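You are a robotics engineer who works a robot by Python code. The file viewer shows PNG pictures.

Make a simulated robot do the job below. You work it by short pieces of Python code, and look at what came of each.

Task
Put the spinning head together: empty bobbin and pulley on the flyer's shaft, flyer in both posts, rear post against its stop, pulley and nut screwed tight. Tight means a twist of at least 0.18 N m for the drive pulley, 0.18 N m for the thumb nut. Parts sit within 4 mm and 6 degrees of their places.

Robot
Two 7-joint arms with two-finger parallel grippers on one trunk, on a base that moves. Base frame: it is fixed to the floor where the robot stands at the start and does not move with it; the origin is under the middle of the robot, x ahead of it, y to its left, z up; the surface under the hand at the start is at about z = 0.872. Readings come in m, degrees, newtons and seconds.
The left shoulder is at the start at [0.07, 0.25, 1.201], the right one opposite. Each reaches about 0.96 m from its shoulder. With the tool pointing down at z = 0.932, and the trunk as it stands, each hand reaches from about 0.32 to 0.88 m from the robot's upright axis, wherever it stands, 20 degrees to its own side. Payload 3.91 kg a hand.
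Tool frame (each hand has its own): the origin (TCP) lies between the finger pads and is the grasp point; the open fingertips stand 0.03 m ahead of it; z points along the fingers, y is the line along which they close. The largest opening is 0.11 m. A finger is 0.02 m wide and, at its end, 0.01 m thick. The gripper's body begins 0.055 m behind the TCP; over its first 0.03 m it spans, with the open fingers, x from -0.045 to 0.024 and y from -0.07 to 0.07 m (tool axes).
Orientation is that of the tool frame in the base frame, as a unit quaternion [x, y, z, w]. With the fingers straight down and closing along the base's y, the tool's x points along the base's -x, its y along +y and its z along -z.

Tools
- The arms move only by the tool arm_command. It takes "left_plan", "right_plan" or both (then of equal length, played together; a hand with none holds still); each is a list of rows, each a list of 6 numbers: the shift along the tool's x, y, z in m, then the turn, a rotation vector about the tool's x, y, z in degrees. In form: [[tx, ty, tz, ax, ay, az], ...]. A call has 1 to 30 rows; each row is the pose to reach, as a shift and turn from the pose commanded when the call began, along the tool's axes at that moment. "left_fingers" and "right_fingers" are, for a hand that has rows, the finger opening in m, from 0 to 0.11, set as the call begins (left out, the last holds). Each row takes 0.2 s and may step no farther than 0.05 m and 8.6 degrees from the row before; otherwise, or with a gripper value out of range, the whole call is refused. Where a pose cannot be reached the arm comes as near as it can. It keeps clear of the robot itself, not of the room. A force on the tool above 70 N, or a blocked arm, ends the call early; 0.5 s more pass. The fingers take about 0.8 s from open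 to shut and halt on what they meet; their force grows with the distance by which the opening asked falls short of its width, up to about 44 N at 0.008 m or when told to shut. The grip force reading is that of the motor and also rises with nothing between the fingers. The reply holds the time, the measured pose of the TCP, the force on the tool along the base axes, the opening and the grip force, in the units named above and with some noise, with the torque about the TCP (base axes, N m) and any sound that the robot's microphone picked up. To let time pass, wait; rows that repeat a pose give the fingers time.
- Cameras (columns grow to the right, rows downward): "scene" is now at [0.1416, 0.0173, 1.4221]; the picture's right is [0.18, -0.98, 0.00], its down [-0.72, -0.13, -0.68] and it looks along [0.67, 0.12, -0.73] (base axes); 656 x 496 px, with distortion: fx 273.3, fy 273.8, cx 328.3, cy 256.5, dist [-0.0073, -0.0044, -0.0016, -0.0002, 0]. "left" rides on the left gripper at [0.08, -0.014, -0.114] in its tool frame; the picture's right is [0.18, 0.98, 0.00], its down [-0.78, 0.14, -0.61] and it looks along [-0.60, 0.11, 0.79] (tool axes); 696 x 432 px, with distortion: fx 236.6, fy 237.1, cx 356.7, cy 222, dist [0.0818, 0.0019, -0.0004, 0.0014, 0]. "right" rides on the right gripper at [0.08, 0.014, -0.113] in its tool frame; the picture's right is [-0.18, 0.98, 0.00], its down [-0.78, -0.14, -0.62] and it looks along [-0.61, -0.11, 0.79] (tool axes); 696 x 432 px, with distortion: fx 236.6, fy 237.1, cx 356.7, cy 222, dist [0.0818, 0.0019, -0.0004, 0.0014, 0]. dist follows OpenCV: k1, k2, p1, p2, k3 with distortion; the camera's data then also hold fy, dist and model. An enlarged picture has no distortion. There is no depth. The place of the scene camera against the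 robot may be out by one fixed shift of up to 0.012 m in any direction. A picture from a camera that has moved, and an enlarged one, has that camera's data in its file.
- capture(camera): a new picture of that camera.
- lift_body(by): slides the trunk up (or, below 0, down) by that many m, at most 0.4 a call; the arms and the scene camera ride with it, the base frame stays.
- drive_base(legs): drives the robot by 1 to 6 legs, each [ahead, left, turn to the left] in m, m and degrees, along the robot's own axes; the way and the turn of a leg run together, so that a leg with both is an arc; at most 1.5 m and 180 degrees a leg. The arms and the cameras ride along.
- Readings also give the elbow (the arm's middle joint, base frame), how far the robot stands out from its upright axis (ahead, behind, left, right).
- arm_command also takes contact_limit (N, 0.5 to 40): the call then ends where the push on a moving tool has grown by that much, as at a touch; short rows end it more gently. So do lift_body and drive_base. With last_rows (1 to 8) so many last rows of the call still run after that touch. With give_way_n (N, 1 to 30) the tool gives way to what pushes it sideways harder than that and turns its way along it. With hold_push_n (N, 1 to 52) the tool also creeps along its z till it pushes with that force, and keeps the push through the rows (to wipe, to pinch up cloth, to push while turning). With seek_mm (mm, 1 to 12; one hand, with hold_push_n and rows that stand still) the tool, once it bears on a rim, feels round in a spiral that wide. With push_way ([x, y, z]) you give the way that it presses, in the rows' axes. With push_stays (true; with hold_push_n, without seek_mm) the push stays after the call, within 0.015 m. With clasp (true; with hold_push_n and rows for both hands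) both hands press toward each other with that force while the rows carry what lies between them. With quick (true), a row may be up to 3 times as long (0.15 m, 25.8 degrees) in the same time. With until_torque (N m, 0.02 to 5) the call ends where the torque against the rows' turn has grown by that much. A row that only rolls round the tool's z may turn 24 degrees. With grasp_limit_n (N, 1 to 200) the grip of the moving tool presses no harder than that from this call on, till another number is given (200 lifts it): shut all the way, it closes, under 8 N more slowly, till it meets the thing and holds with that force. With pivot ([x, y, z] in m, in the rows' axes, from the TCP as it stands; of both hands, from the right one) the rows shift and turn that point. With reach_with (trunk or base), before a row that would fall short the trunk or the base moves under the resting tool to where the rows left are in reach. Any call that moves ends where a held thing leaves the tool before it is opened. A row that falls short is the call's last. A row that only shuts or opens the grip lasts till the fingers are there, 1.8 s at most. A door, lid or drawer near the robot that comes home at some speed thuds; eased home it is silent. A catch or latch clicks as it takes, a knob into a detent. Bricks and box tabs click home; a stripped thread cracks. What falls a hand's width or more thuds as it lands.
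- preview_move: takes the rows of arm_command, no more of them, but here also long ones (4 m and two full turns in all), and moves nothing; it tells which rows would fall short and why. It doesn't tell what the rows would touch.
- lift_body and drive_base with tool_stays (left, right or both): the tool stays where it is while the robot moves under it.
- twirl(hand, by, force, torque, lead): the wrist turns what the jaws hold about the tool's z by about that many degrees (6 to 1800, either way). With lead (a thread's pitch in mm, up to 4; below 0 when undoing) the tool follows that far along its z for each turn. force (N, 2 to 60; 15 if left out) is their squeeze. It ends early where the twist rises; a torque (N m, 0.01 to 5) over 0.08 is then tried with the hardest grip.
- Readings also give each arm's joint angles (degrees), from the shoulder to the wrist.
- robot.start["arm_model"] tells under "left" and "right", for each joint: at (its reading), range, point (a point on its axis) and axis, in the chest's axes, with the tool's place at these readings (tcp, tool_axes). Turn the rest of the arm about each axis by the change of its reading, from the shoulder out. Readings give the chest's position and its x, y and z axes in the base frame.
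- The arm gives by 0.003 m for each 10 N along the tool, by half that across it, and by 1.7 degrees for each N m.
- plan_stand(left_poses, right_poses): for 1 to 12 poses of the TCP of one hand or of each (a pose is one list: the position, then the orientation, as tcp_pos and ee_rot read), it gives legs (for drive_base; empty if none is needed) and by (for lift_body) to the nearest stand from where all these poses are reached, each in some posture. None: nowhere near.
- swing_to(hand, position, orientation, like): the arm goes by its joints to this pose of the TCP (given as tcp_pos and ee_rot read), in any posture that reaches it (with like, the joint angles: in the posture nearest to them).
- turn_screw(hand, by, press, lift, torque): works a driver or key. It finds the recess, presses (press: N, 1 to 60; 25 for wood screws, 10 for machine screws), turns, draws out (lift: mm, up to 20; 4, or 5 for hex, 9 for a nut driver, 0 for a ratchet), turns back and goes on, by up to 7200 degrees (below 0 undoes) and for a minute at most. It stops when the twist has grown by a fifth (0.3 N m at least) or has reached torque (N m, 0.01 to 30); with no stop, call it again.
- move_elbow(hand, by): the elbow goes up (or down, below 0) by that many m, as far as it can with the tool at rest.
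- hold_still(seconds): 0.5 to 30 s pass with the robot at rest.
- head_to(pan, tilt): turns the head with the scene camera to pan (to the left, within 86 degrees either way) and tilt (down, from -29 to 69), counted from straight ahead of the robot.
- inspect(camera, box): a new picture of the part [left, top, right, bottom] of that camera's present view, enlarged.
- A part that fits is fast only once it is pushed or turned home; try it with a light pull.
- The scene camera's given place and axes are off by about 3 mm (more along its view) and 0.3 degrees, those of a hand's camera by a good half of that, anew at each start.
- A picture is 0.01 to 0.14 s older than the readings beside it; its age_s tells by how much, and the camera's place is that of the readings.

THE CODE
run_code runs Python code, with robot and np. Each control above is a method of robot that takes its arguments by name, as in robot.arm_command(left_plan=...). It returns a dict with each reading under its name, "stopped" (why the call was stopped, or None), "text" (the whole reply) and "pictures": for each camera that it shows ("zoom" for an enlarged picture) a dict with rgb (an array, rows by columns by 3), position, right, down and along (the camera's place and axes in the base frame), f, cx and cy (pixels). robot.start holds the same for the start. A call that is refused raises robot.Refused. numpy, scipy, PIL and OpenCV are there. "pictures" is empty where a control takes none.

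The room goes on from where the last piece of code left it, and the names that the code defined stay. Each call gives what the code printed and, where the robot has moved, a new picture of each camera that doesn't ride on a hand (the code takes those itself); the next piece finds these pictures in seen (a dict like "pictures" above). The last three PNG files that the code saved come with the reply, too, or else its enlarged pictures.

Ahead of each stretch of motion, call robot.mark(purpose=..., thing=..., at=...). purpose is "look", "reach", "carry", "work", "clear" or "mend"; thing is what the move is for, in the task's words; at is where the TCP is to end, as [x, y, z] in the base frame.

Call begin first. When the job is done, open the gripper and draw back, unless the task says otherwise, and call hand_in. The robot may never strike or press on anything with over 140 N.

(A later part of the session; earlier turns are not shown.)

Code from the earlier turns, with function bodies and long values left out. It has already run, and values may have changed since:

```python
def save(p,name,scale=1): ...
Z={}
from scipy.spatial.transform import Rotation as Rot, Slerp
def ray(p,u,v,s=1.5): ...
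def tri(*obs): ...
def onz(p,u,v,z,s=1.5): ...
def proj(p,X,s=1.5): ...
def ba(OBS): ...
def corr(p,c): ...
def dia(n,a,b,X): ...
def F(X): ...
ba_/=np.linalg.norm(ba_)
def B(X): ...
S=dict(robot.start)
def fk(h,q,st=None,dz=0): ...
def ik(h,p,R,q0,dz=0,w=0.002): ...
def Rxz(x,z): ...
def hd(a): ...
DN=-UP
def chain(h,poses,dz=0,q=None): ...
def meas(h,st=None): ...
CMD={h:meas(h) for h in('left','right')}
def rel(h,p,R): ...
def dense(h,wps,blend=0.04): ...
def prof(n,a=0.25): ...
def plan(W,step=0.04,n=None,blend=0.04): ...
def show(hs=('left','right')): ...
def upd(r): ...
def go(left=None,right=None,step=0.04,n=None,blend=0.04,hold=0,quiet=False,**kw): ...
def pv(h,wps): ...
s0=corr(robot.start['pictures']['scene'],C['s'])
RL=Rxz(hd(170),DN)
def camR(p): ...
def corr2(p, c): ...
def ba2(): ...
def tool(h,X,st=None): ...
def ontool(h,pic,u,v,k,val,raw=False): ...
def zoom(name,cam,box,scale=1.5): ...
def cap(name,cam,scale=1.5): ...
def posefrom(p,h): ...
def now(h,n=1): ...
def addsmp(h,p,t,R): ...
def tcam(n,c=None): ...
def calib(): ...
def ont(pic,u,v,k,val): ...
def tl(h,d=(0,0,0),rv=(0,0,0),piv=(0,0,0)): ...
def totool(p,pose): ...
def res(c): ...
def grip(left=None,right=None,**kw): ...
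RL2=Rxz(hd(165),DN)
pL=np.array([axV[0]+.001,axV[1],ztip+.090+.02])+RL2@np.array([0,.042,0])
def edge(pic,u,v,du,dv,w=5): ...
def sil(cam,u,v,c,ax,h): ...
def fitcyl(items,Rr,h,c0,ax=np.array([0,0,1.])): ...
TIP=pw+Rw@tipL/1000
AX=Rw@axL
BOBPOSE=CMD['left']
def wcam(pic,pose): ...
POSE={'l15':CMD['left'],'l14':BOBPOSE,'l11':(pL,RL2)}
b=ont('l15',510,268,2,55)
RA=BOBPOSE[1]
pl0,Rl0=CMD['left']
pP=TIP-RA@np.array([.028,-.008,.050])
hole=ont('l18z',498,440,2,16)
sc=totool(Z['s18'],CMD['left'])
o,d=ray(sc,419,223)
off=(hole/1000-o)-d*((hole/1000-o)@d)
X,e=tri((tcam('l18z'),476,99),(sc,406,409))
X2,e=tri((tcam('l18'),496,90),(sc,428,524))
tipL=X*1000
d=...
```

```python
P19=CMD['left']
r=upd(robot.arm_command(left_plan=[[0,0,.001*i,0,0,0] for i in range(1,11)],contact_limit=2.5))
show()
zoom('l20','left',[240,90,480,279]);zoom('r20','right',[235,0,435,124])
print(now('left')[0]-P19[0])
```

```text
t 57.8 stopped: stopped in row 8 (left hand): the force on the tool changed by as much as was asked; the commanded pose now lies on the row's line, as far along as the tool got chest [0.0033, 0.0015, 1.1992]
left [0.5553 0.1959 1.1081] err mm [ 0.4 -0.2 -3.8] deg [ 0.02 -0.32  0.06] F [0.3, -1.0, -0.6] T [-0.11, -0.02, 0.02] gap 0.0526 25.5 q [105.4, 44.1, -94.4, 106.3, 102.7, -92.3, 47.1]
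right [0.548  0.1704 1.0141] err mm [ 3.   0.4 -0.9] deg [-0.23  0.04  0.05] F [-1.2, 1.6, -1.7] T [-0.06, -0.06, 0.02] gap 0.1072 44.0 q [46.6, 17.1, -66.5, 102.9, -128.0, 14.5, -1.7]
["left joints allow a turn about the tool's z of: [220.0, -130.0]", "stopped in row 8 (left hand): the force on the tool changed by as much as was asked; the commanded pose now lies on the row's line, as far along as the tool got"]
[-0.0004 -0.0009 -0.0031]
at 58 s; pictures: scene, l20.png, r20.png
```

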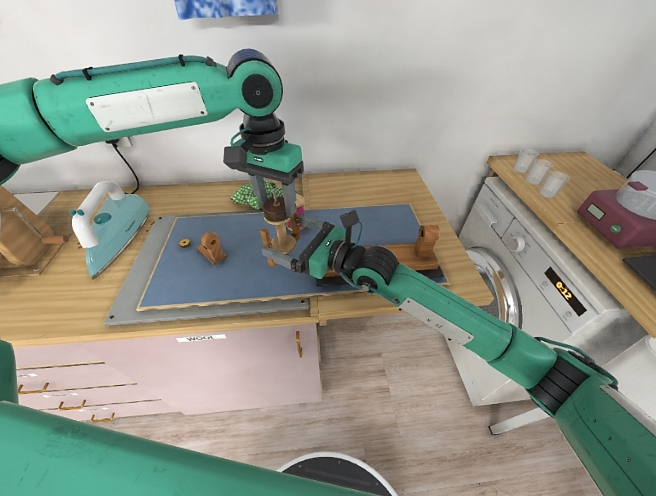

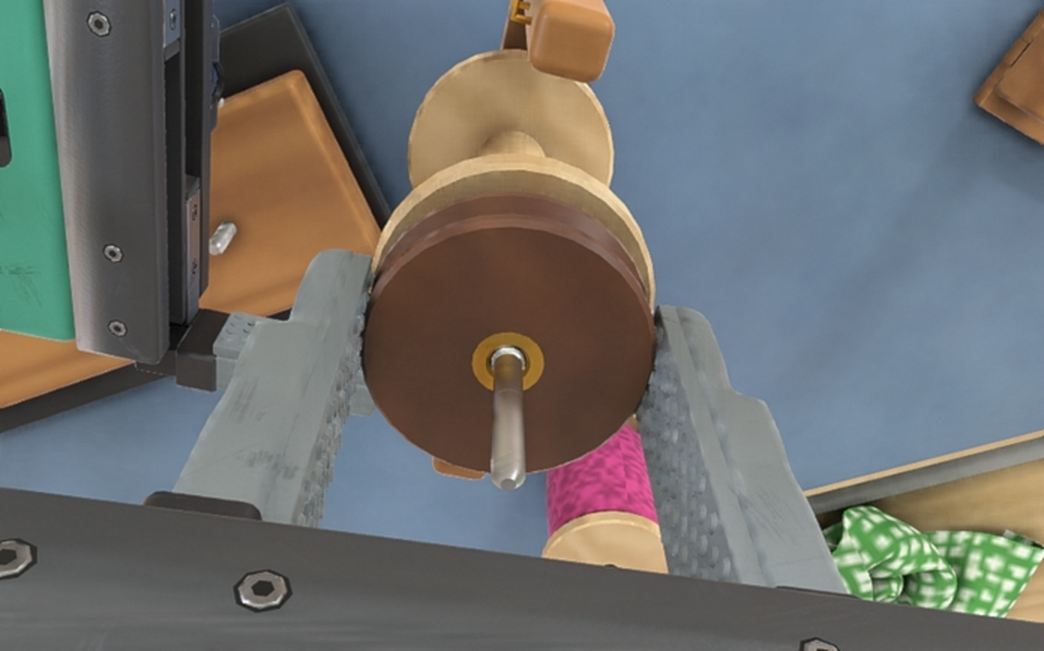

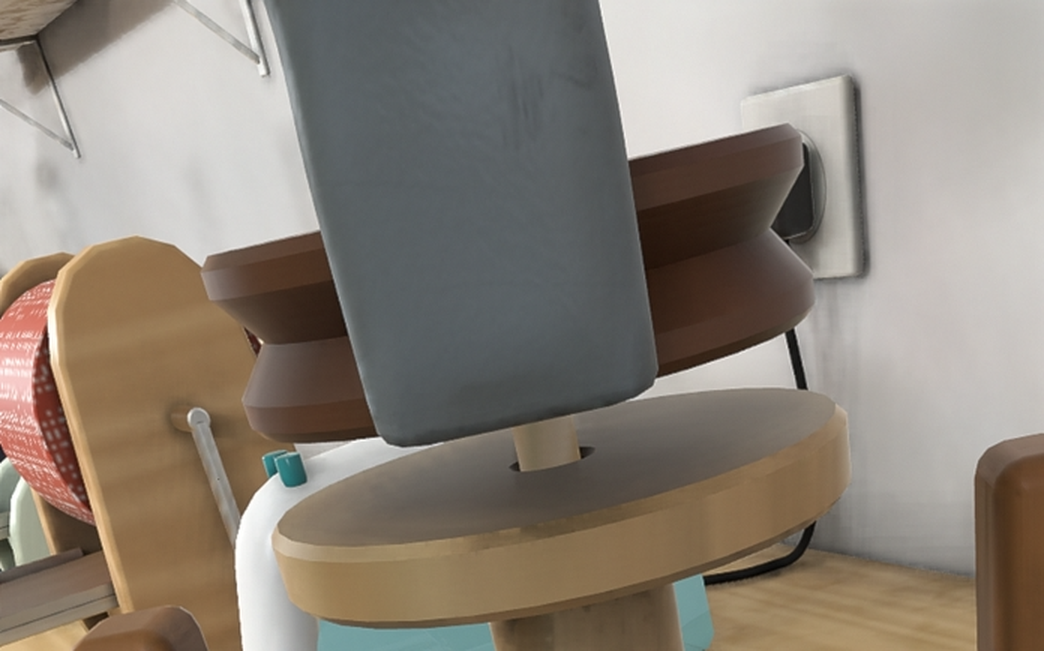

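```python
CMD['left']=tl('left',(0,0,3.8))
robot.mark(purpose='work',thing='drive pulley',at=[float(v) for v in CMD['left'][0]+AX*.004])
r=upd(robot.twirl(hand='left',by=360,force=15,torque=0.3,lead=1.0))
show()
zoom('l21','left',[240,90,480,279]);zoom('r21','right',[235,0,435,124])
```

```text
t 70.7 stopped: None chest [0.0031, 0.0013, 1.1993]
left [0.5547 0.1946 1.1076] err mm [-0.1 -1.5 -0.5] deg [  1.55   2.44 179.8 ] F [-0.3, 0.0, -0.4] T [-0.02, 0.0, -0.03] gap 0.067 0.1 q [82.9, 41.1, -65.3, 106.4, 91.0, -110.1, -130.7]
right [0.5467 0.1694 1.014 ] err mm [ 1.7 -0.6 -1. ] deg [-0.26  0.21 -0.01] F [0.5, 0.4, -2.0] T [-0.09, 0.03, -0.02] gap 0.1072 43.6 q [46.4, 17.1, -66.4, 103.0, -128.0, 14.6, -1.7]
['fingers rolled: 360.0', 'strokes: 3']
at 71 s; pictures: scene, l21.png, r21.png
```

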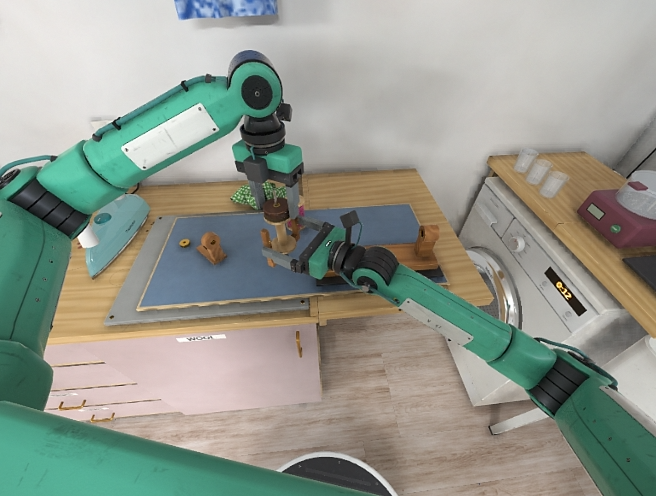

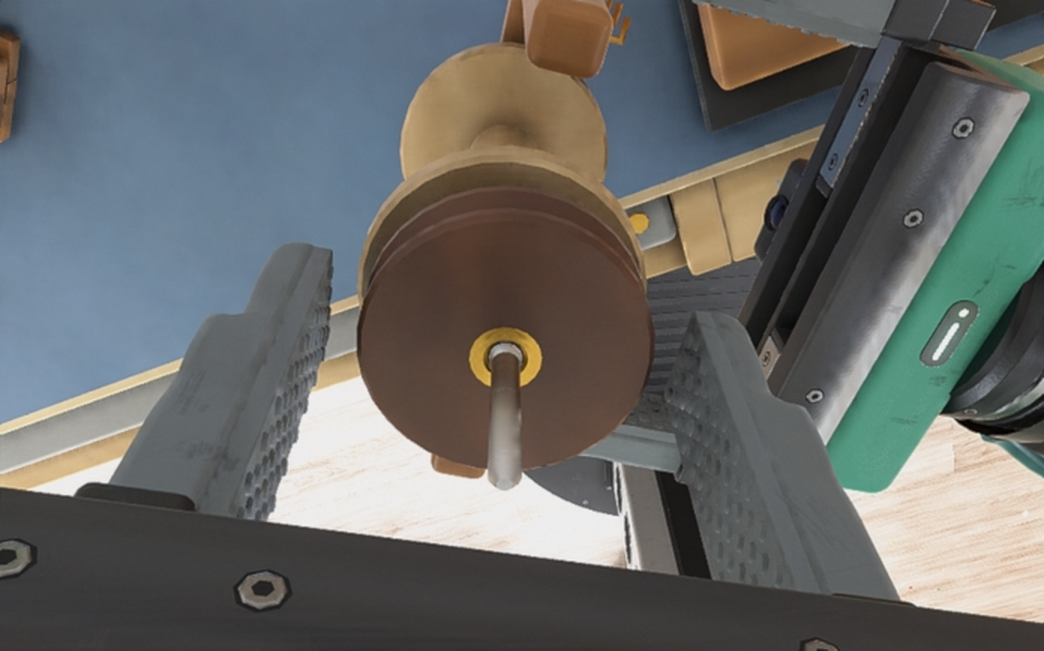

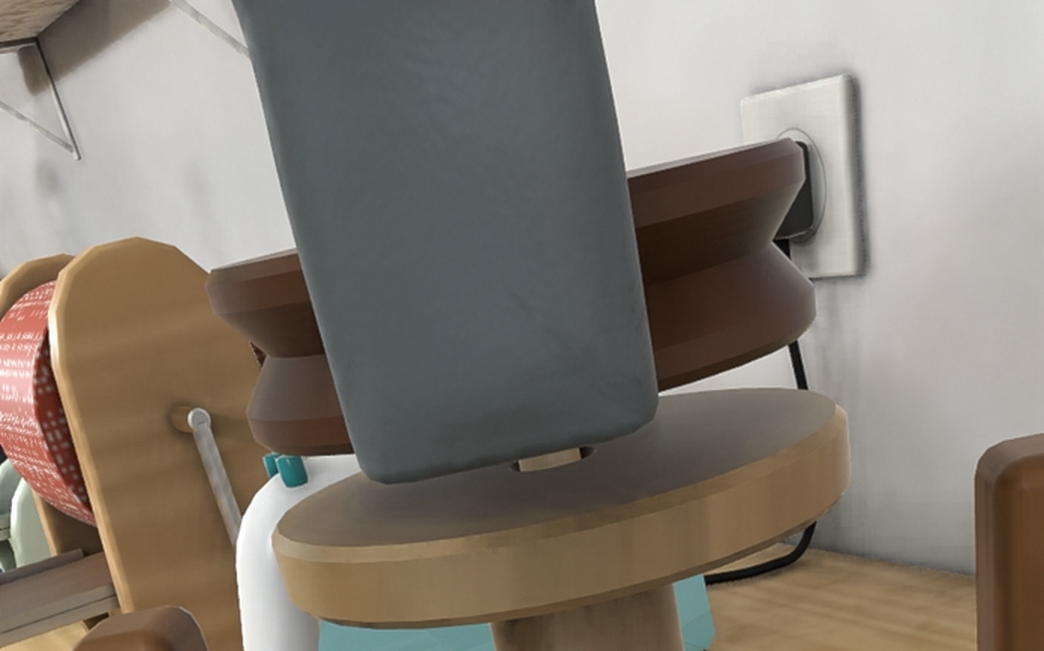

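```python
r=upd(robot.twirl(hand='left',by=1440,force=15,torque=0.3,lead=1.0))
show()
zoom('l22','left',[240,90,480,279]);zoom('r22','right',[235,0,435,124]);zoom('r22f','right',[195,20,535,260])
```

```text
t 126.2 stopped: the twist at the wrist rose to the torque asked for chest [0.0033, 0.0013, 1.1993]
left [0.5555 0.1944 1.1035] err mm [ 0.7 -1.7 -4.6] deg [  -0.75   -1.46 -124.28] F [-0.2, -0.1, 0.1] T [-0.03, -0.02, 0.01] gap 0.0673 0.0 q [76.3, 38.2, -56.9, 106.3, 86.3, -116.0, -75.2]
right [0.5467 0.1696 1.0137] err mm [ 1.7 -0.4 -1.3] deg [-0.14  0.2   0.1 ] F [-0.4, 0.0, -1.7] T [-0.05, -0.02, 0.0] gap 0.1072 44.1 q [46.3, 17.1, -66.4, 103.0, -128.1, 14.6, -1.7]
['fingers rolled: 1064.0', 'strokes: 9', 'stopped: the twist at the wrist rose to the torque asked for']
at 126 s; pictures: scene, l22.png, r22.png, r22f.png
```

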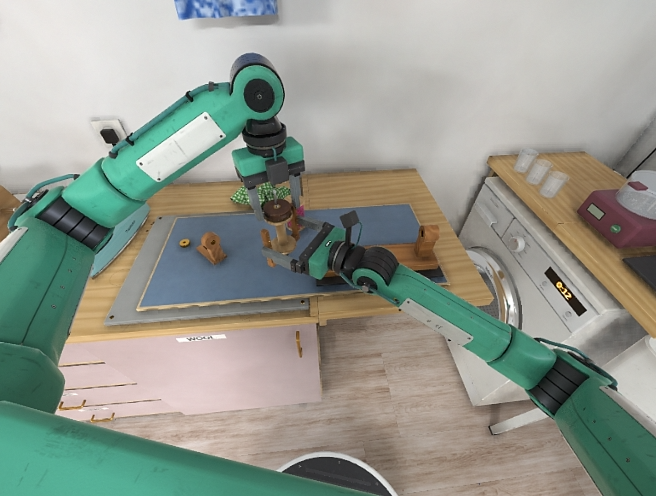

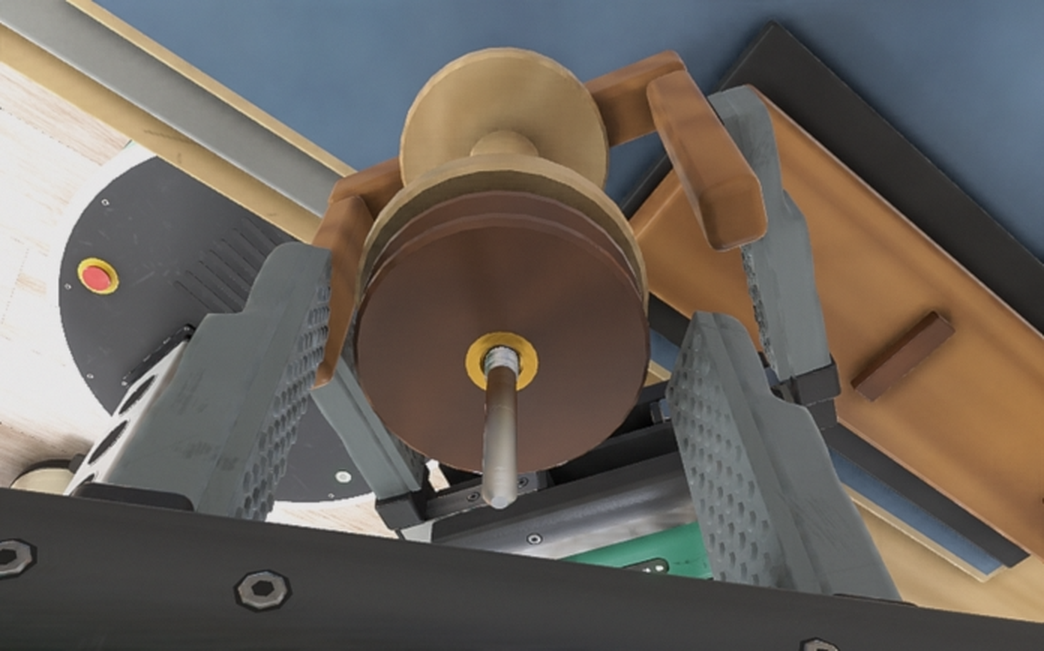

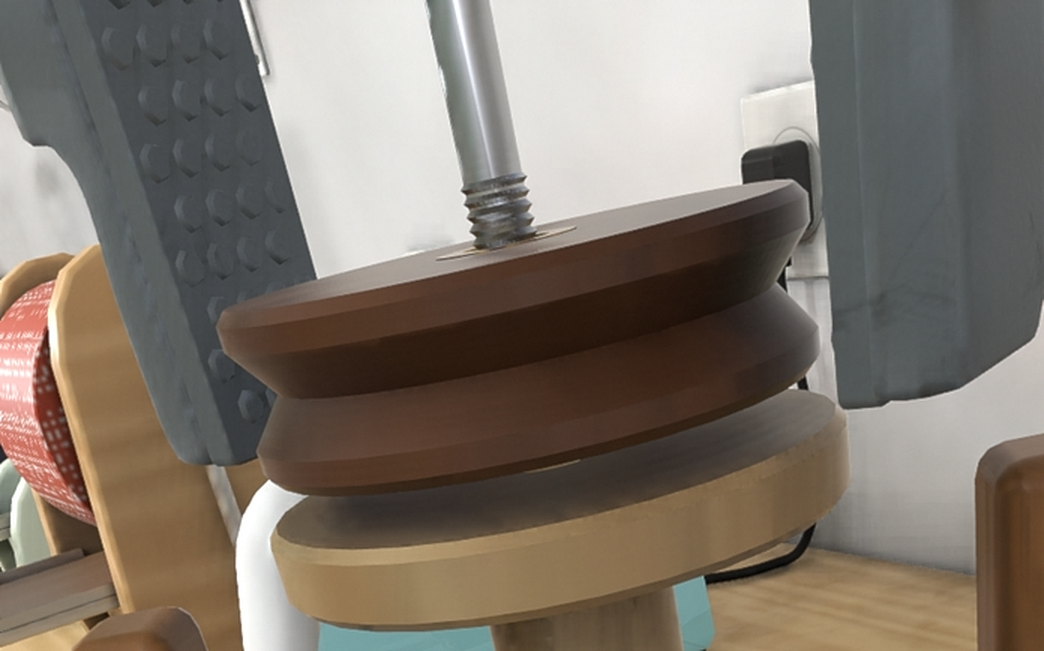

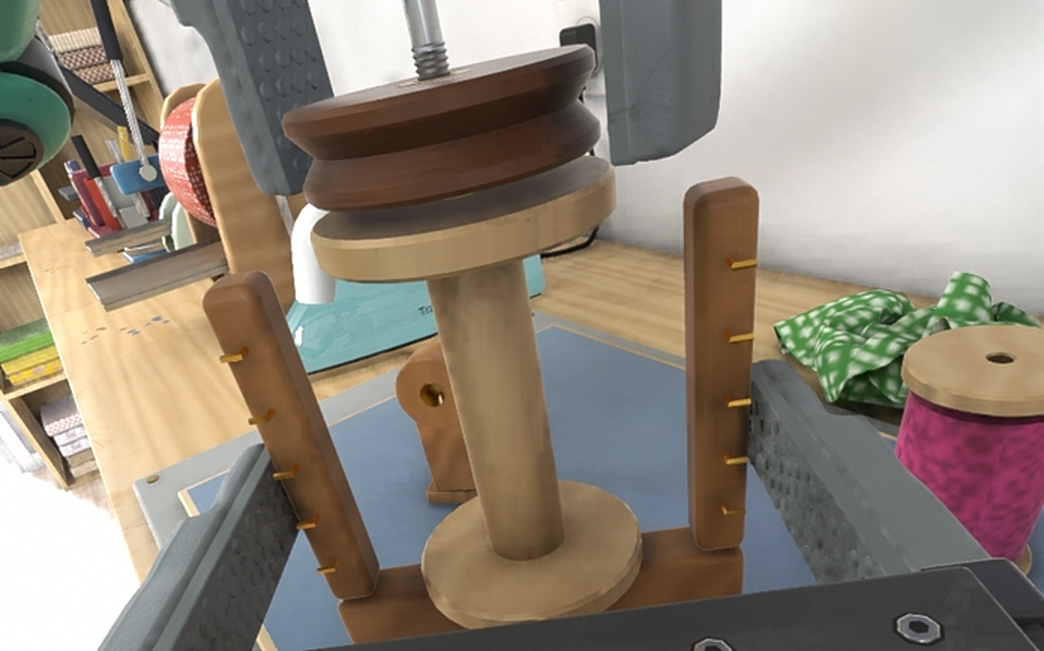

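```python
def sync(h):
    a=meas(h);b=now(h);CMD[h]=((a[0]+b[0])/2,Rot.from_matrix([a[1],b[1]]).mean().as_matrix())
sync('left')
for uv in [(150,208),(125,250),(92,278)]: print('iron',onz(s0,*uv,.875,1))
ph=59.3;th=np.radians(40)
def Rlean(a,th): return Rxz(hd(a),DN*np.cos(th)-hd(a)*np.sin(th))
RP=Rlean(ph,th);hc=np.array([.562,.378,.9485])+hd(ph)*.011
pgP=hc-RP@np.array([-.004,0,.018])
pl0,Rl0=CMD['left']
wl=[(pl0-AX*.095,Rl0),(np.array([.58,.37,1.15]),Rlean(55,np.radians(28))),(pgP-RP[:,2]*.055,RP)]
FH=np.array([.651,-.112,.980]);RI=Rxz(ba_,DN)
pI=FH+ba_*.104+[0,0,.027]
p0,R0_=CMD['right'];Rm=Slerp([0,1],Rot.from_matrix([R0_,RI]))
wr=[(np.array([.56,.125,1.06]),Rm(.25).as_matrix()),(pI+[0,0,.062],RI)]
pv('left',wl+[(pgP,RP)]);pv('right',wr)
TL=plan({'left':wl},step=.035)['left'];TR=plan({'right':wr},step=.035)['right']
dl=7;TR=[CMD['right']]*dl+TR;N=max(len(TL),len(TR));TL+=[TL[-1]]*(N-len(TL));TR+=[TR[-1]]*(N-len(TR))
print(N);print(np.array([t[0] for t in TL[:12]]))
```

```text
iron [0.7398 0.7129 0.875 ]
iron [0.5569 0.6653 0.875 ]
iron [0.4537 0.682  0.875 ]
every row is in reach
every row is in reach
28
[[0.5549 0.1946 1.1074]
 [0.555  0.1948 1.1195]
 [0.5553 0.1952 1.1397]
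 [0.5557 0.1957 1.1679]
 [0.557  0.2037 1.1919]
 [0.561  0.2324 1.1882]
 [0.5656 0.2652 1.1791]
 [0.5701 0.298  1.17  ]
 [0.5746 0.3308 1.1609]
 [0.579  0.3617 1.1497]
 [0.5823 0.3803 1.1245]
 [0.5851 0.3933 1.0929]]
at 126 s; pictures: scene
```

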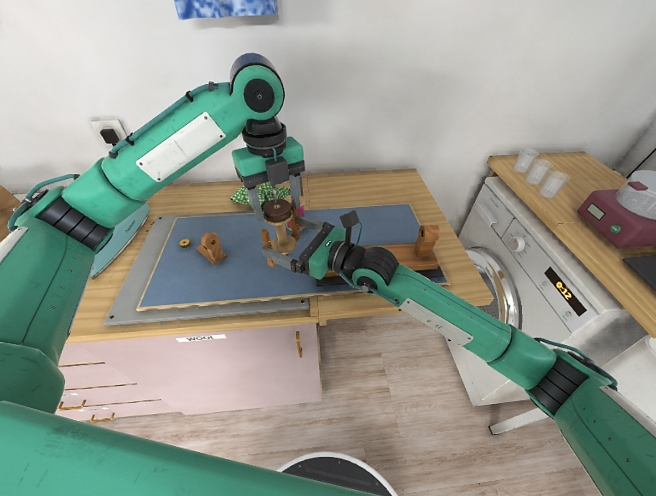

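```python
TL=plan({'left':wl},n=21)['left'];TR=plan({'right':wr},step=.035)['right']
dl=9;TR=[CMD['right']]*dl+TR;N=max(len(TL),len(TR));TL+=[TL[-1]]*(N-len(TL));TR+=[TR[-1]]*(N-len(TR))
print(N,TL[dl][0],TL[dl+2][0])
def run(T,**kw):
    r=upd(robot.arm_command(**{h+'_plan':[rel(h,*x) for x in T[h]] for h in T},**kw))
    for h in T: CMD[h]=T[h][-1] if not r['stopped'] else meas(h)
    show(tuple(T));return r
robot.mark(purpose='carry',thing='flyer into the front post',at=[float(v) for v in FH+ba_*.052+[0,0,.027]])
run({'left':TL,'right':TR})
cap('r23','right');cap('l23','left');zoom('s23','scene',[320,150,460,280])
```

```text
30 [0.5705 0.3011 1.1691] [0.5778 0.3537 1.1538]
t 132.5 stopped: None chest [0.0052, 0.002, 1.2001]
left [0.5939 0.4296 1.0003] err mm [ 0.8 -0.8 -1.6] deg [-0.04  0.05 -0.12] F [0.2, -0.7, 0.3] T [0.03, 0.0, 0.03] gap 0.0673 0.0 q [79.8, 59.9, -81.3, 71.5, 123.1, -100.8, -106.5]
right [ 0.6257 -0.0116  1.0676] err mm [ 2.7  0.2 -1.4] deg [-0.14  0.39  0.06] F [0.1, -0.3, -1.5] T [0.01, -0.02, -0.01] gap 0.1072 44.2 q [96.2, 16.7, -89.8, 83.3, -84.2, 92.7, -38.9]
["left joints allow a turn about the tool's z of: [70.0, -290.0]", "right joints allow a turn about the tool's z of: [210.0, -130.0]"]
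at 133 s; pictures: scene, r23.png, l23.png, s23.png
```

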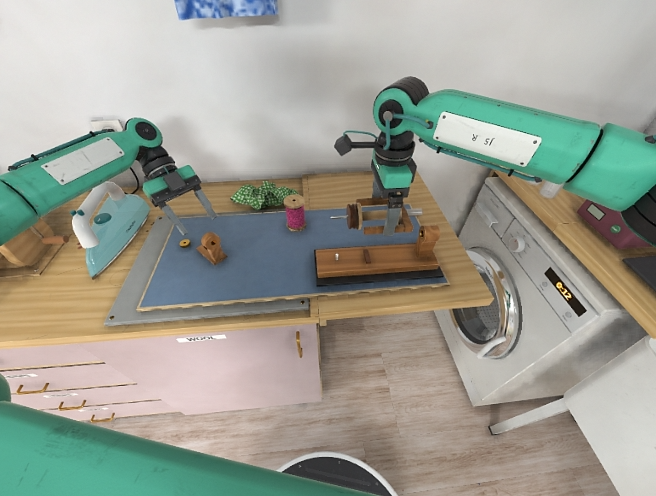

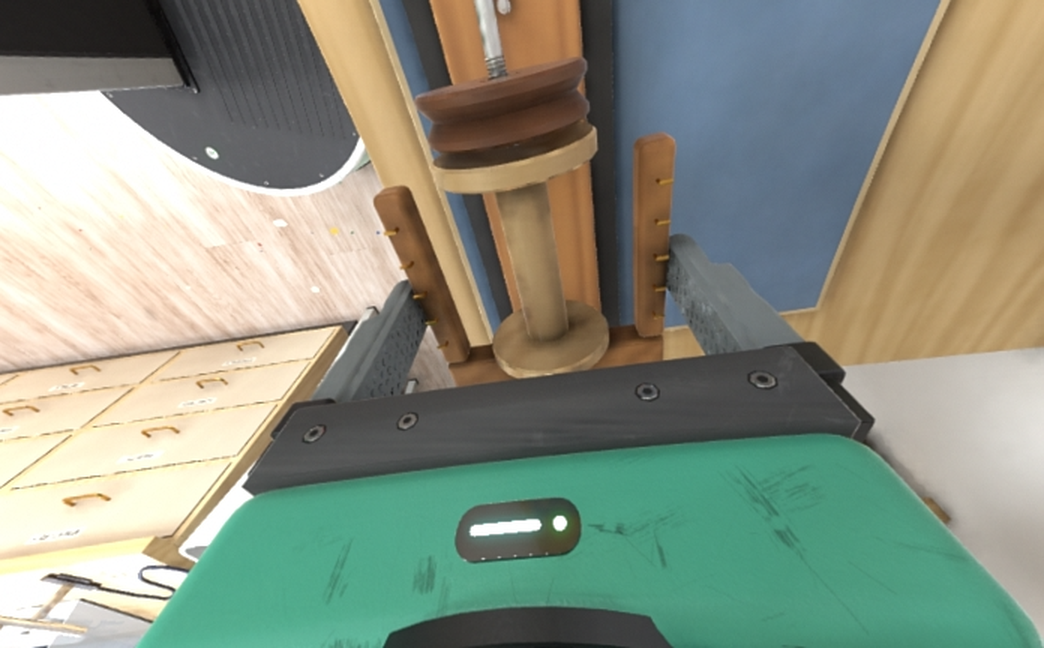

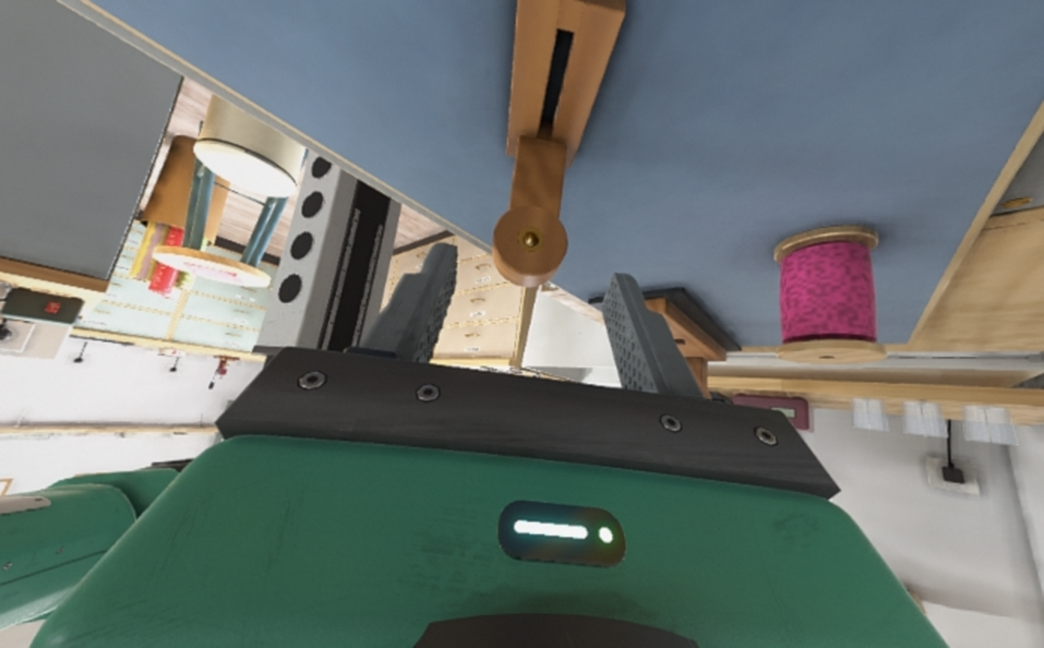

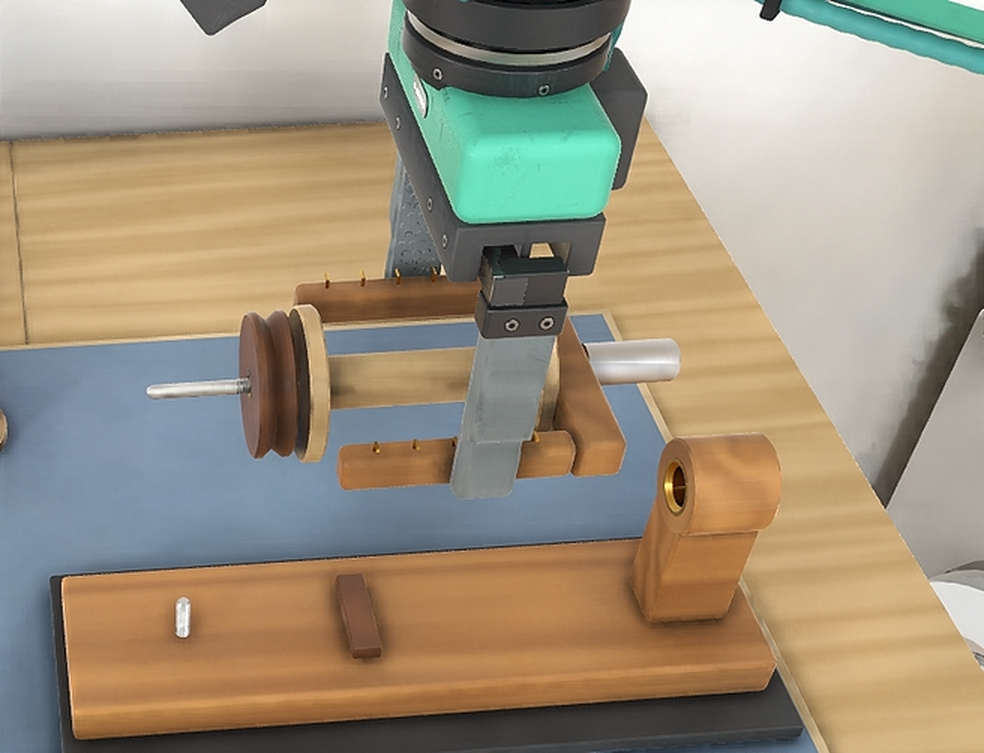

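```python
POSE['r23']=CMD['right'];POSE['l23']=CMD['left']
zoom('r23z','right',[230,0,470,230]);zoom('l23z','left',[260,0,470,200]);zoom('s23z','scene',[395,198,455,258])
```

```text
at 133 s; pictures: r23z.png, l23z.png, s23z.png
```

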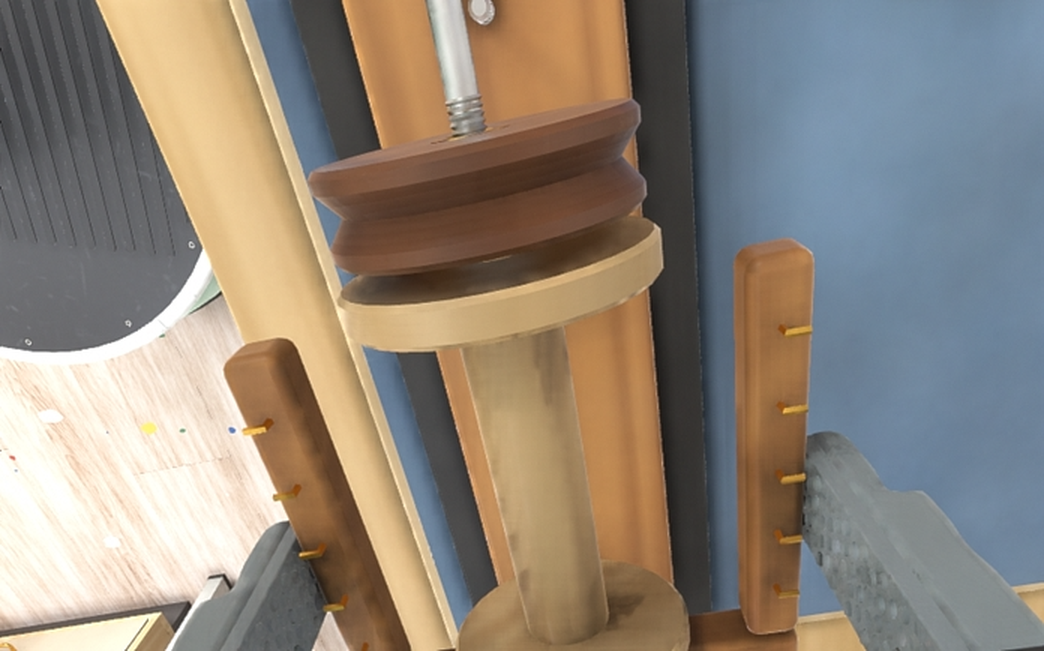

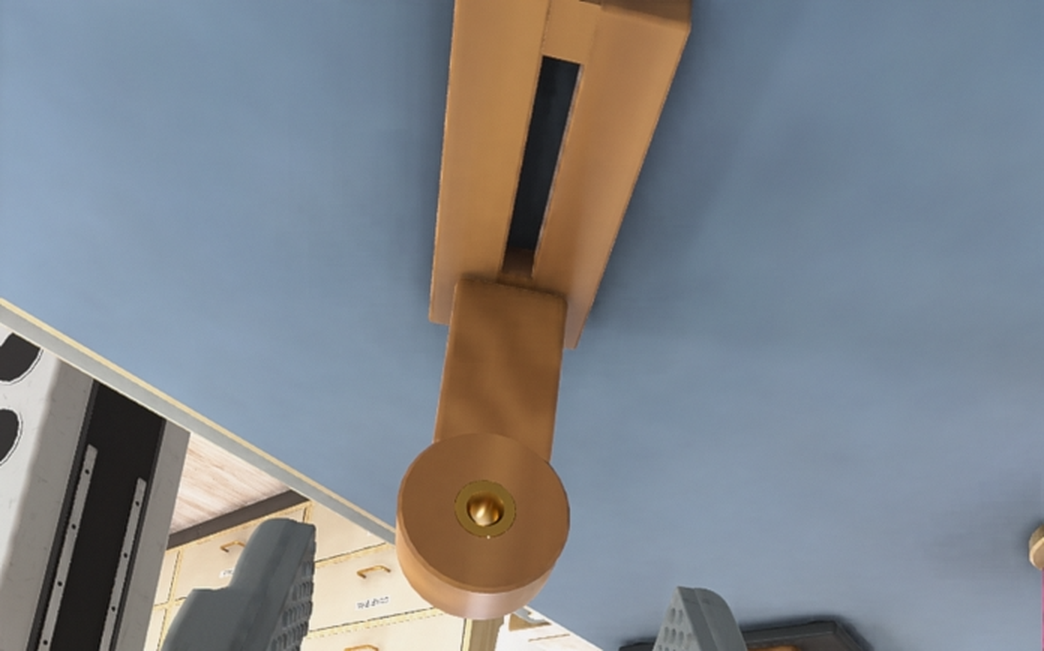

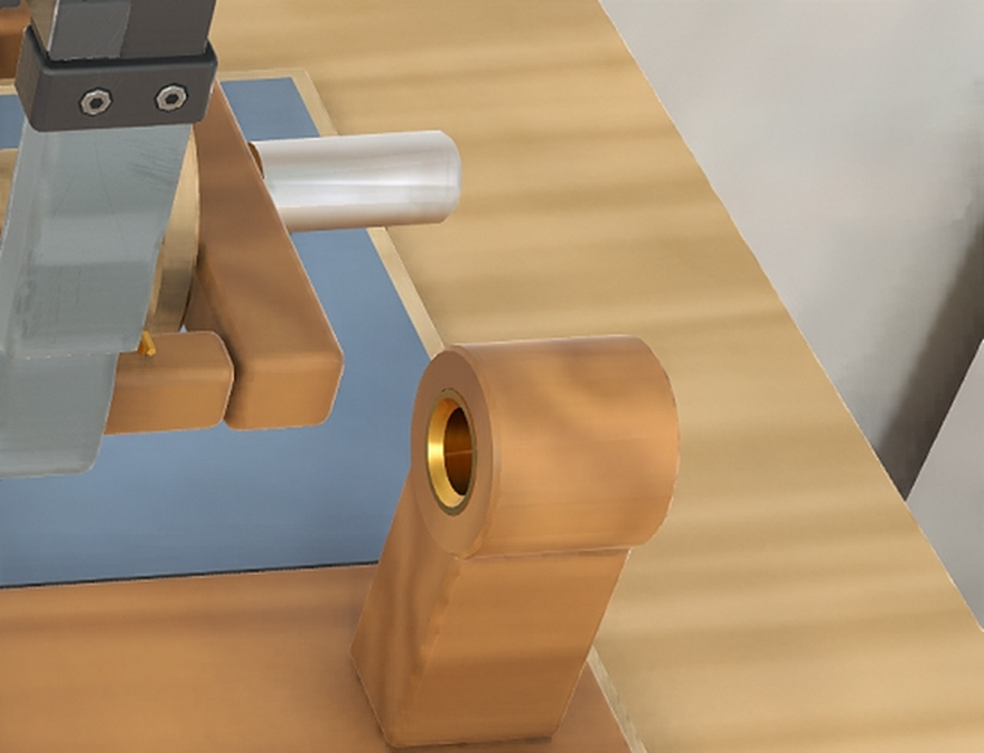

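```python
zb=1068-912+3
Lp=[edge('r23z',u,v,1,-.25) for u,v in[(344,10),(362,76),(378,138),(439,357),(466,460),(496,573)]]
Rp=[edge('r23z',u,v,1,-.09) for u,v in[(625,10),(632,90),(651,310),(662,440),(673,570)]]
A=np.array([ont('r23z',*p,2,zb) for p in Lp]);Bq=np.array([ont('r23z',*p,2,zb) for p in Rp])
fa_,fb_=np.polyfit(A[:,0],A[:,1],1),np.polyfit(Bq[:,0],Bq[:,1],1);print(A[:,:2].T,Bq[:,:2].T,fa_,fb_,(fa_+fb_)/2)
print('stud',ont('r23z',481,12,2,137))
print('shaft',ont('r7_fl',445,151,2,29),ont('r7_fl',532,590,2,27.5),ont('r23z',444,5,2,29.5))
# scene relative
sc=totool(Z['s23z'],CMD['right']);sc2=totool(Z['s23'],CMD['right'])
for X,uv in [((23.3,-45.5,-64.5),(444,241)),((23.3,-25,-64.5),(430,205)),((23.3,25,-64.5),(397,122)),((23.3,45.5,-64.5),(385,92))]:
    o,d=ray(sc2,*uv);X=np.array(X)/1000;off=(X-o)-d*((X-o)@d);print('off',off*1000)
sc['position']=sc['position']+off;sc2['position']=sc2['position']+off
def onp(cam,u,v,k,val):
    o,d=ray(cam,u,v);return 1000*(o+d*(val/1000-o[k])/d[k])
print('orifice end',onp(sc,447,177,1,0),'tube',onp(sc,300,184.5,1,0),'tip',onp(sc2,147,391,1,0),'hole',onp(sc,451.5,453,1,0),'stud',onp(sc2,183,602,1,0))
# rear post
w=wcam('l23z',CMD['left'])
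def PP(X): return np.array([(X-hc)@hd(ph),(X-hc)@hd(ph+90),X[2]-hc[2]])*1000
for nm,uv in dict(slotRL=(543,55),slotRR=(581,64),slotFL=(499,277),slotFR=(531,283),footFL=(430,319),footFR=(577,348),footRR=(690,28),footL=(454,10),colL=(457,279),colR=(567,298)).items(): print(nm,PP(onz(w,*uv,.8875)))
o,d=ray(w,485,509);X=o+d*((hc+hd(ph)*.011-o)@hd(ph))/(d@hd(ph));print('rear hole',PP(X),dia(w,(398,508),(570,512),X))
```

```text
[[102.1327  86.7911  71.1147   2.2013 -39.7497 -96.1428]
 [-41.0096 -40.9678 -40.9711 -40.8647 -40.7265 -40.7537]] [[  87.6846   68.9178    4.6862  -45.3791 -108.8974]
 [  38.733    38.7705   38.9655   39.1855   39.3521]] [ -0.0015 -40.8517] [-0.0033 39.0059] [-0.0024 -0.9229]
stud [ 93.4007  -1.0097 137.    ]
shaft [58.5843 -0.2706 29.    ] [-36.2204  -0.3027  27.5   ] [89.0253 -0.4833 29.5   ]
off [ 1.1443 -0.7567  1.624 ]
off [ 1.2324 -0.5489  1.4034]
off [ 0.8474 -0.7316  1.6327]
off [ 0.8069 -0.5969  1.4278]
orifice end [-86.7381   0.      25.0735] tube [-60.812    0.      24.6887] tip [110.726    0.      24.1879] hole [-104.0329    0.       91.0316] stud [ 95.7035   0.     138.4954]
slotRL [ 63.2429   5.9194 -61.    ]
slotRR [ 63.2485  -1.112  -61.    ]
slotFL [  8.3332   5.9791 -61.    ]
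slotFR [  8.5237  -1.973  -61.    ]
footFL [-11.3641  21.7325 -61.    ]
footFR [-11.307  -18.3509 -61.    ]
footRR [ 73.4876 -17.7739 -61.    ]
footL [ 67.2316  22.4705 -61.    ]
colL [  4.8588  16.0273 -61.    ]
colR [  6.0273 -11.6058 -61.    ]
rear hole [11.      2.2715  1.7541] 0.03856102603277465
at 133 s; pictures: none, as the robot has not moved
```

```python
for u,v in[(75,575),(300,560),(500,546),(630,538)]: print(onp(sc2,*edge('s23',u,v,0,1,3),1,39))
for u,v in[(85,739),(400,716),(755,691)]: print(onp(sc2,*edge('s23',u,v,0,1,3),1,-41))
for u,a,b in[(160,383,397),(230,379,394),(610,342,384),(665,338,381)]:
    e1=edge('s23',u,a,0,1,3);e2=edge('s23',u,b,0,1,3);print('shaft',onp(sc2,u,(e1[1]+e2[1])/2,1,-.3))
w1=wcam('l1_post',(np.array([.4872,.3620,1.0422]),RL))
for uv in[(181,390),(130,529),(252,581),(255,261),(372,322)]: print(PP(onz(w1,*uv,.9495)))
```

```text
[139.2884  39.     158.2062]
[ 38.4226  39.     158.5618]
[-52.469   39.     157.8088]
[-112.2735   39.      157.7991]
[140.7648 -41.     173.5183]
[  7.6212 -41.     174.5832]
[-146.168   -41.      174.9861]
shaft [105.9803  -0.3     23.3897]
shaft [80.1795 -0.3    24.0443]
shaft [-62.1936  -0.3     24.4689]
shaft [-83.0536  -0.3     24.2118]
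[-9.7296  0.0388  1.    ]
[ -2.3411 -24.4499   1.    ]
[ 18.2516 -23.7755   1.    ]
[-12.9646  22.1966   1.    ]
[ 5.5621 22.2605  1.    ]
at 133 s; pictures: none, as the robot has not moved
```

```python
hc2=hc+hd(ph)*(-.0013)+hd(ph+90)*.002+[0,0,.001];pgP=hc2-RP@np.array([-.003,0,.017])
go(right=[tl('right',(-3,-.4,58)),tl('right',(-11.5,-.4,66.2))],left=[(pgP,RP)],n=9,blend=.01)
POSE['l24']=CMD['left'];POSE['r24']=CMD['right']
zoom('s24z','scene',[395,208,450,258]);zoom('r24z','right',[230,0,470,230]);zoom('l24z','left',[240,20,480,270])
```

```text
t 135.0 stopped: None chest [0.0055, 0.0018, 1.1992]
left [0.5719 0.3991 0.9597] err mm [-0.1  0.4 -0.9] deg [-0.04  0.05 -0.12] F [-0.3, -0.2, 1.1] T [-0.01, 0.01, -0.01] gap 0.0673 0.1 q [76.4, 61.4, -83.2, 78.7, 123.2, -93.6, -104.7]
right [ 0.6282 -0.0221  1.0025] err mm [ 2.5  0.9 -0.3] deg [-0.14  0.39  0.06] F [-1.0, -0.5, -1.0] T [0.0, 0.01, 0.0] gap 0.1072 44.3 q [91.3, 18.0, -92.6, 84.3, -88.4, 88.0, -39.4]
["left joints allow a turn about the tool's z of: [70.0, -290.0]", "right joints allow a turn about the tool's z of: [210.0, -130.0]"]
at 135 s; pictures: scene, s24z.png, r24z.png, l24z.png
```

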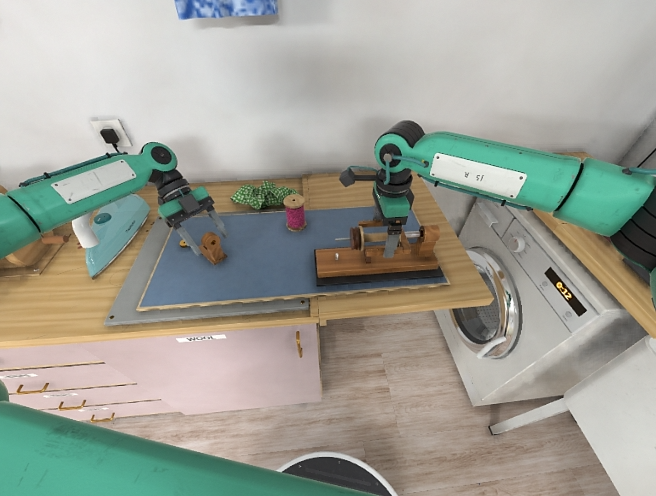

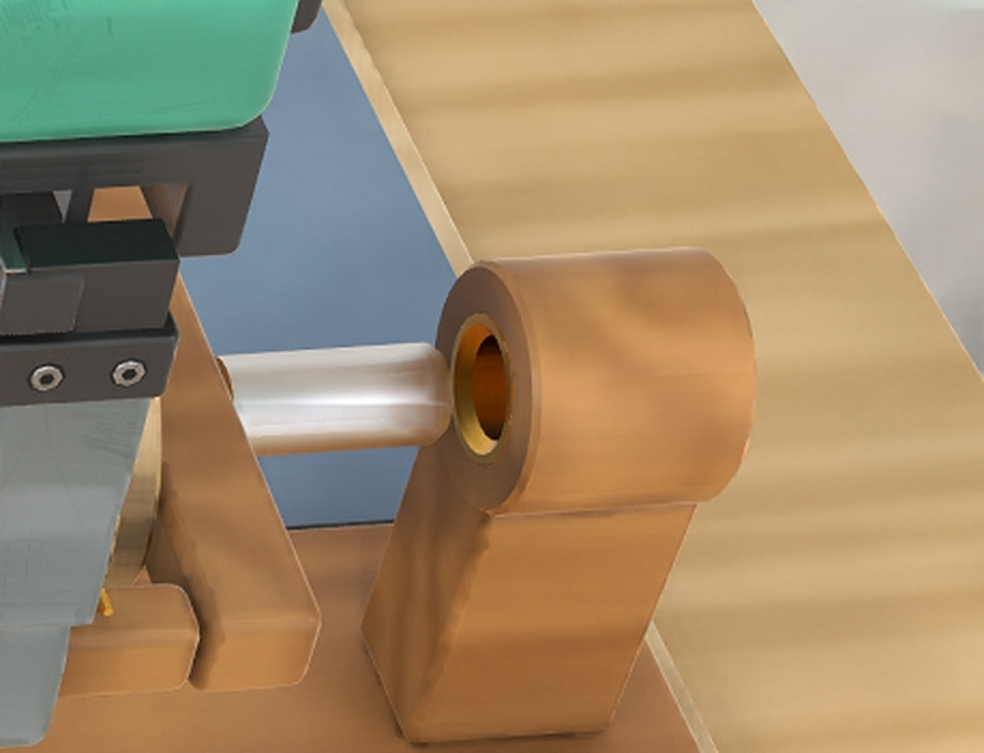

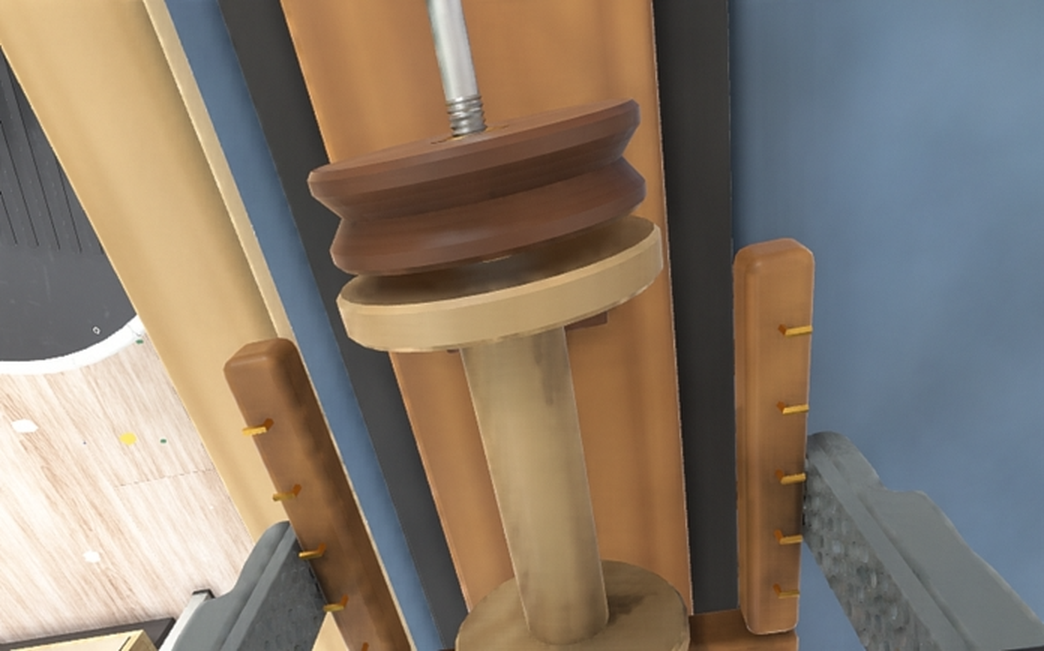

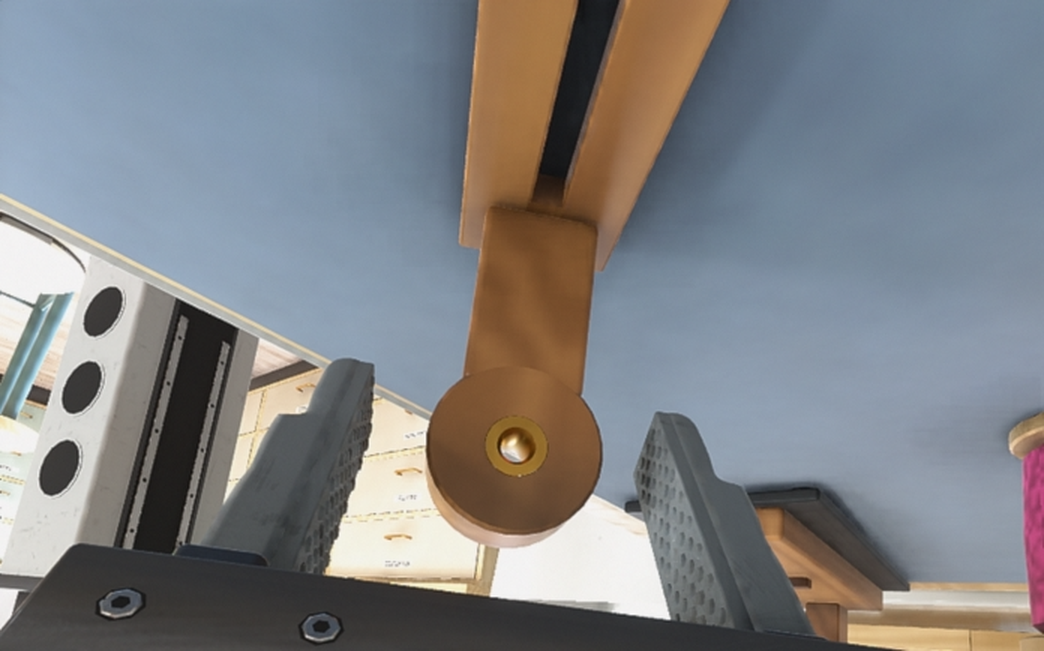

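```python
zb=1002-912+3
Lp=[edge('r24z',u,v,1,-.3) for u,v in[(283,10),(305,83),(325,150),(391,362),(428,482),(463,597)]]
Rp=[edge('r24z',u,v,1,-.07) for u,v in[(652,10),(661,150),(671,310),(680,450),(689,590)]]
A=np.array([ont('r24z',*p,2,zb) for p in Lp]);Bq=np.array([ont('r24z',*p,2,zb) for p in Rp])
fa_,fb_=np.polyfit(A[:,0],A[:,1],1),np.polyfit(Bq[:,0],Bq[:,1],1);print(fa_,fb_,(fa_+fb_)/2)
sc=totool(Z['s24z'],CMD['right'])
for u,a,b in[(280,351,453),(410,343,446)]:
    e1=edge('s24z',u,a,0,1,4);e2=edge('s24z',u,b,0,1,4);print('tube',onp(sc,u,(e1[1]+e2[1])/2,1,-.3))
for u,a,b in[(530,256,512),(680,247,502)]:
    e1=edge('s24z',u,a,0,1,4);e2=edge('s24z',u,b,0,1,4);print('head',onp(sc,u,(e1[1]+e2[1])/2,1,-.3))
print('hole',onp(sc,482,388,1,-.3),'end',onp(sc,433,393,1,-.3),'cross',onp(sc,318,625,1,-54))
w=wcam('l24z',CMD['left']);w0=wcam('l23z',POSE['l23'])
print(PP(tri((w,516,446),(w0,485,509))[0]),PP(tri((w,460,244),(w0,430,319))[0]),PP(tri((w,603,270),(w0,577,348))[0]))
o,d=ray(w,516,446);X=o+d*((hc+hd(ph)*.008-o)@hd(ph))/(d@hd(ph));print('rear hole',PP(X),dia(w,(427,440),(603,452),X),PP(CMD['left'][0]))
```

```text
[ -0.0016 -41.0628] [-0.0035 38.6732] [-0.0025 -1.1948]
tube [-60.707   -0.3     22.0761]
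tube [-81.2392  -0.3     22.0252]
head [-100.3274   -0.3      22.2589]
head [-124.0282   -0.3      21.6376]
hole [-92.5867  -0.3     21.7791] end [-84.9098  -0.3     22.1432] cross [-49.0611 -54.      15.0939]
[10.864   2.1627  1.6539] [ -0.4027  21.1435 -52.4933] [ -8.1084 -17.7018 -58.3858]
rear hole [8.     1.7675 0.6276] 0.03896416504795358 [11.9255  2.     12.0944]
at 135 s; pictures: none, as the robot has not moved
```

```python
robot.mark(purpose='work',thing='flyer into the front post',at=[float(v) for v in tl('right',(-41,0,0))[0]])
R24=CMD['right']
rows=[[-.002,-.0005,-.0006,0,0,0]]+[[-x/1000,-.0005,-.0006,0,0,0] for x in (5,8,12,16,20,24,28,32,35,37,39,40.5,42,43.5,45)]
r=upd(robot.arm_command(right_plan=rows,left_plan=[[0]*6]*len(rows),left_fingers=0.0,contact_limit=4,grasp_limit_n=200))
show()
print(tool('right',now('right')[0],{'right':R24}),tool('right',meas('right')[0],{'right':R24}))
zoom('s25z','scene',[395,208,450,258]);zoom('r25z','right',[230,0,470,230]);zoom('l25z','left',[240,20,480,270])
```

```text
t 136.5 stopped: stopped in row 5 (right hand): the force on the tool changed by as much as was asked; the commanded pose now lies on the row's line, as far along as the tool got chest [0.0053, 0.0018, 1.1991]
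left [0.5742 0.3992 0.9597] err mm [ 2.2  0.5 -0.9] deg [-0.04  0.18 -0.27] F [-0.8, 0.0, 1.0] T [0.1, -0.04, 0.03] gap 0.0388 44.2 q [76.3, 61.2, -83.2, 78.3, 123.3, -93.7, -104.7]
right [ 0.6303 -0.0312  1.0036] err mm [ 4.6 -8.2  0.8] deg [-0.02  0.16 -0.1 ] F [0.4, 1.0, -2.2] T [0.0, -0.02, -0.01] gap 0.1072 44.3 q [91.4, 19.0, -92.5, 84.7, -88.4, 88.1, -40.1]
["left joints allow a turn about the tool's z of: [70.0, -290.0]", "right joints allow a turn about the tool's z of: [210.0, -130.0]", "stopped in row 5 (right hand): the force on the tool changed by as much as was asked; the commanded pose now lies on the row's line, as far along as the tool got"]
[-10.7467   1.8154  -1.5093] [-9.1106  2.229  -0.8   ]
at 136 s; pictures: scene, s25z.png, r25z.png, l25z.png
```

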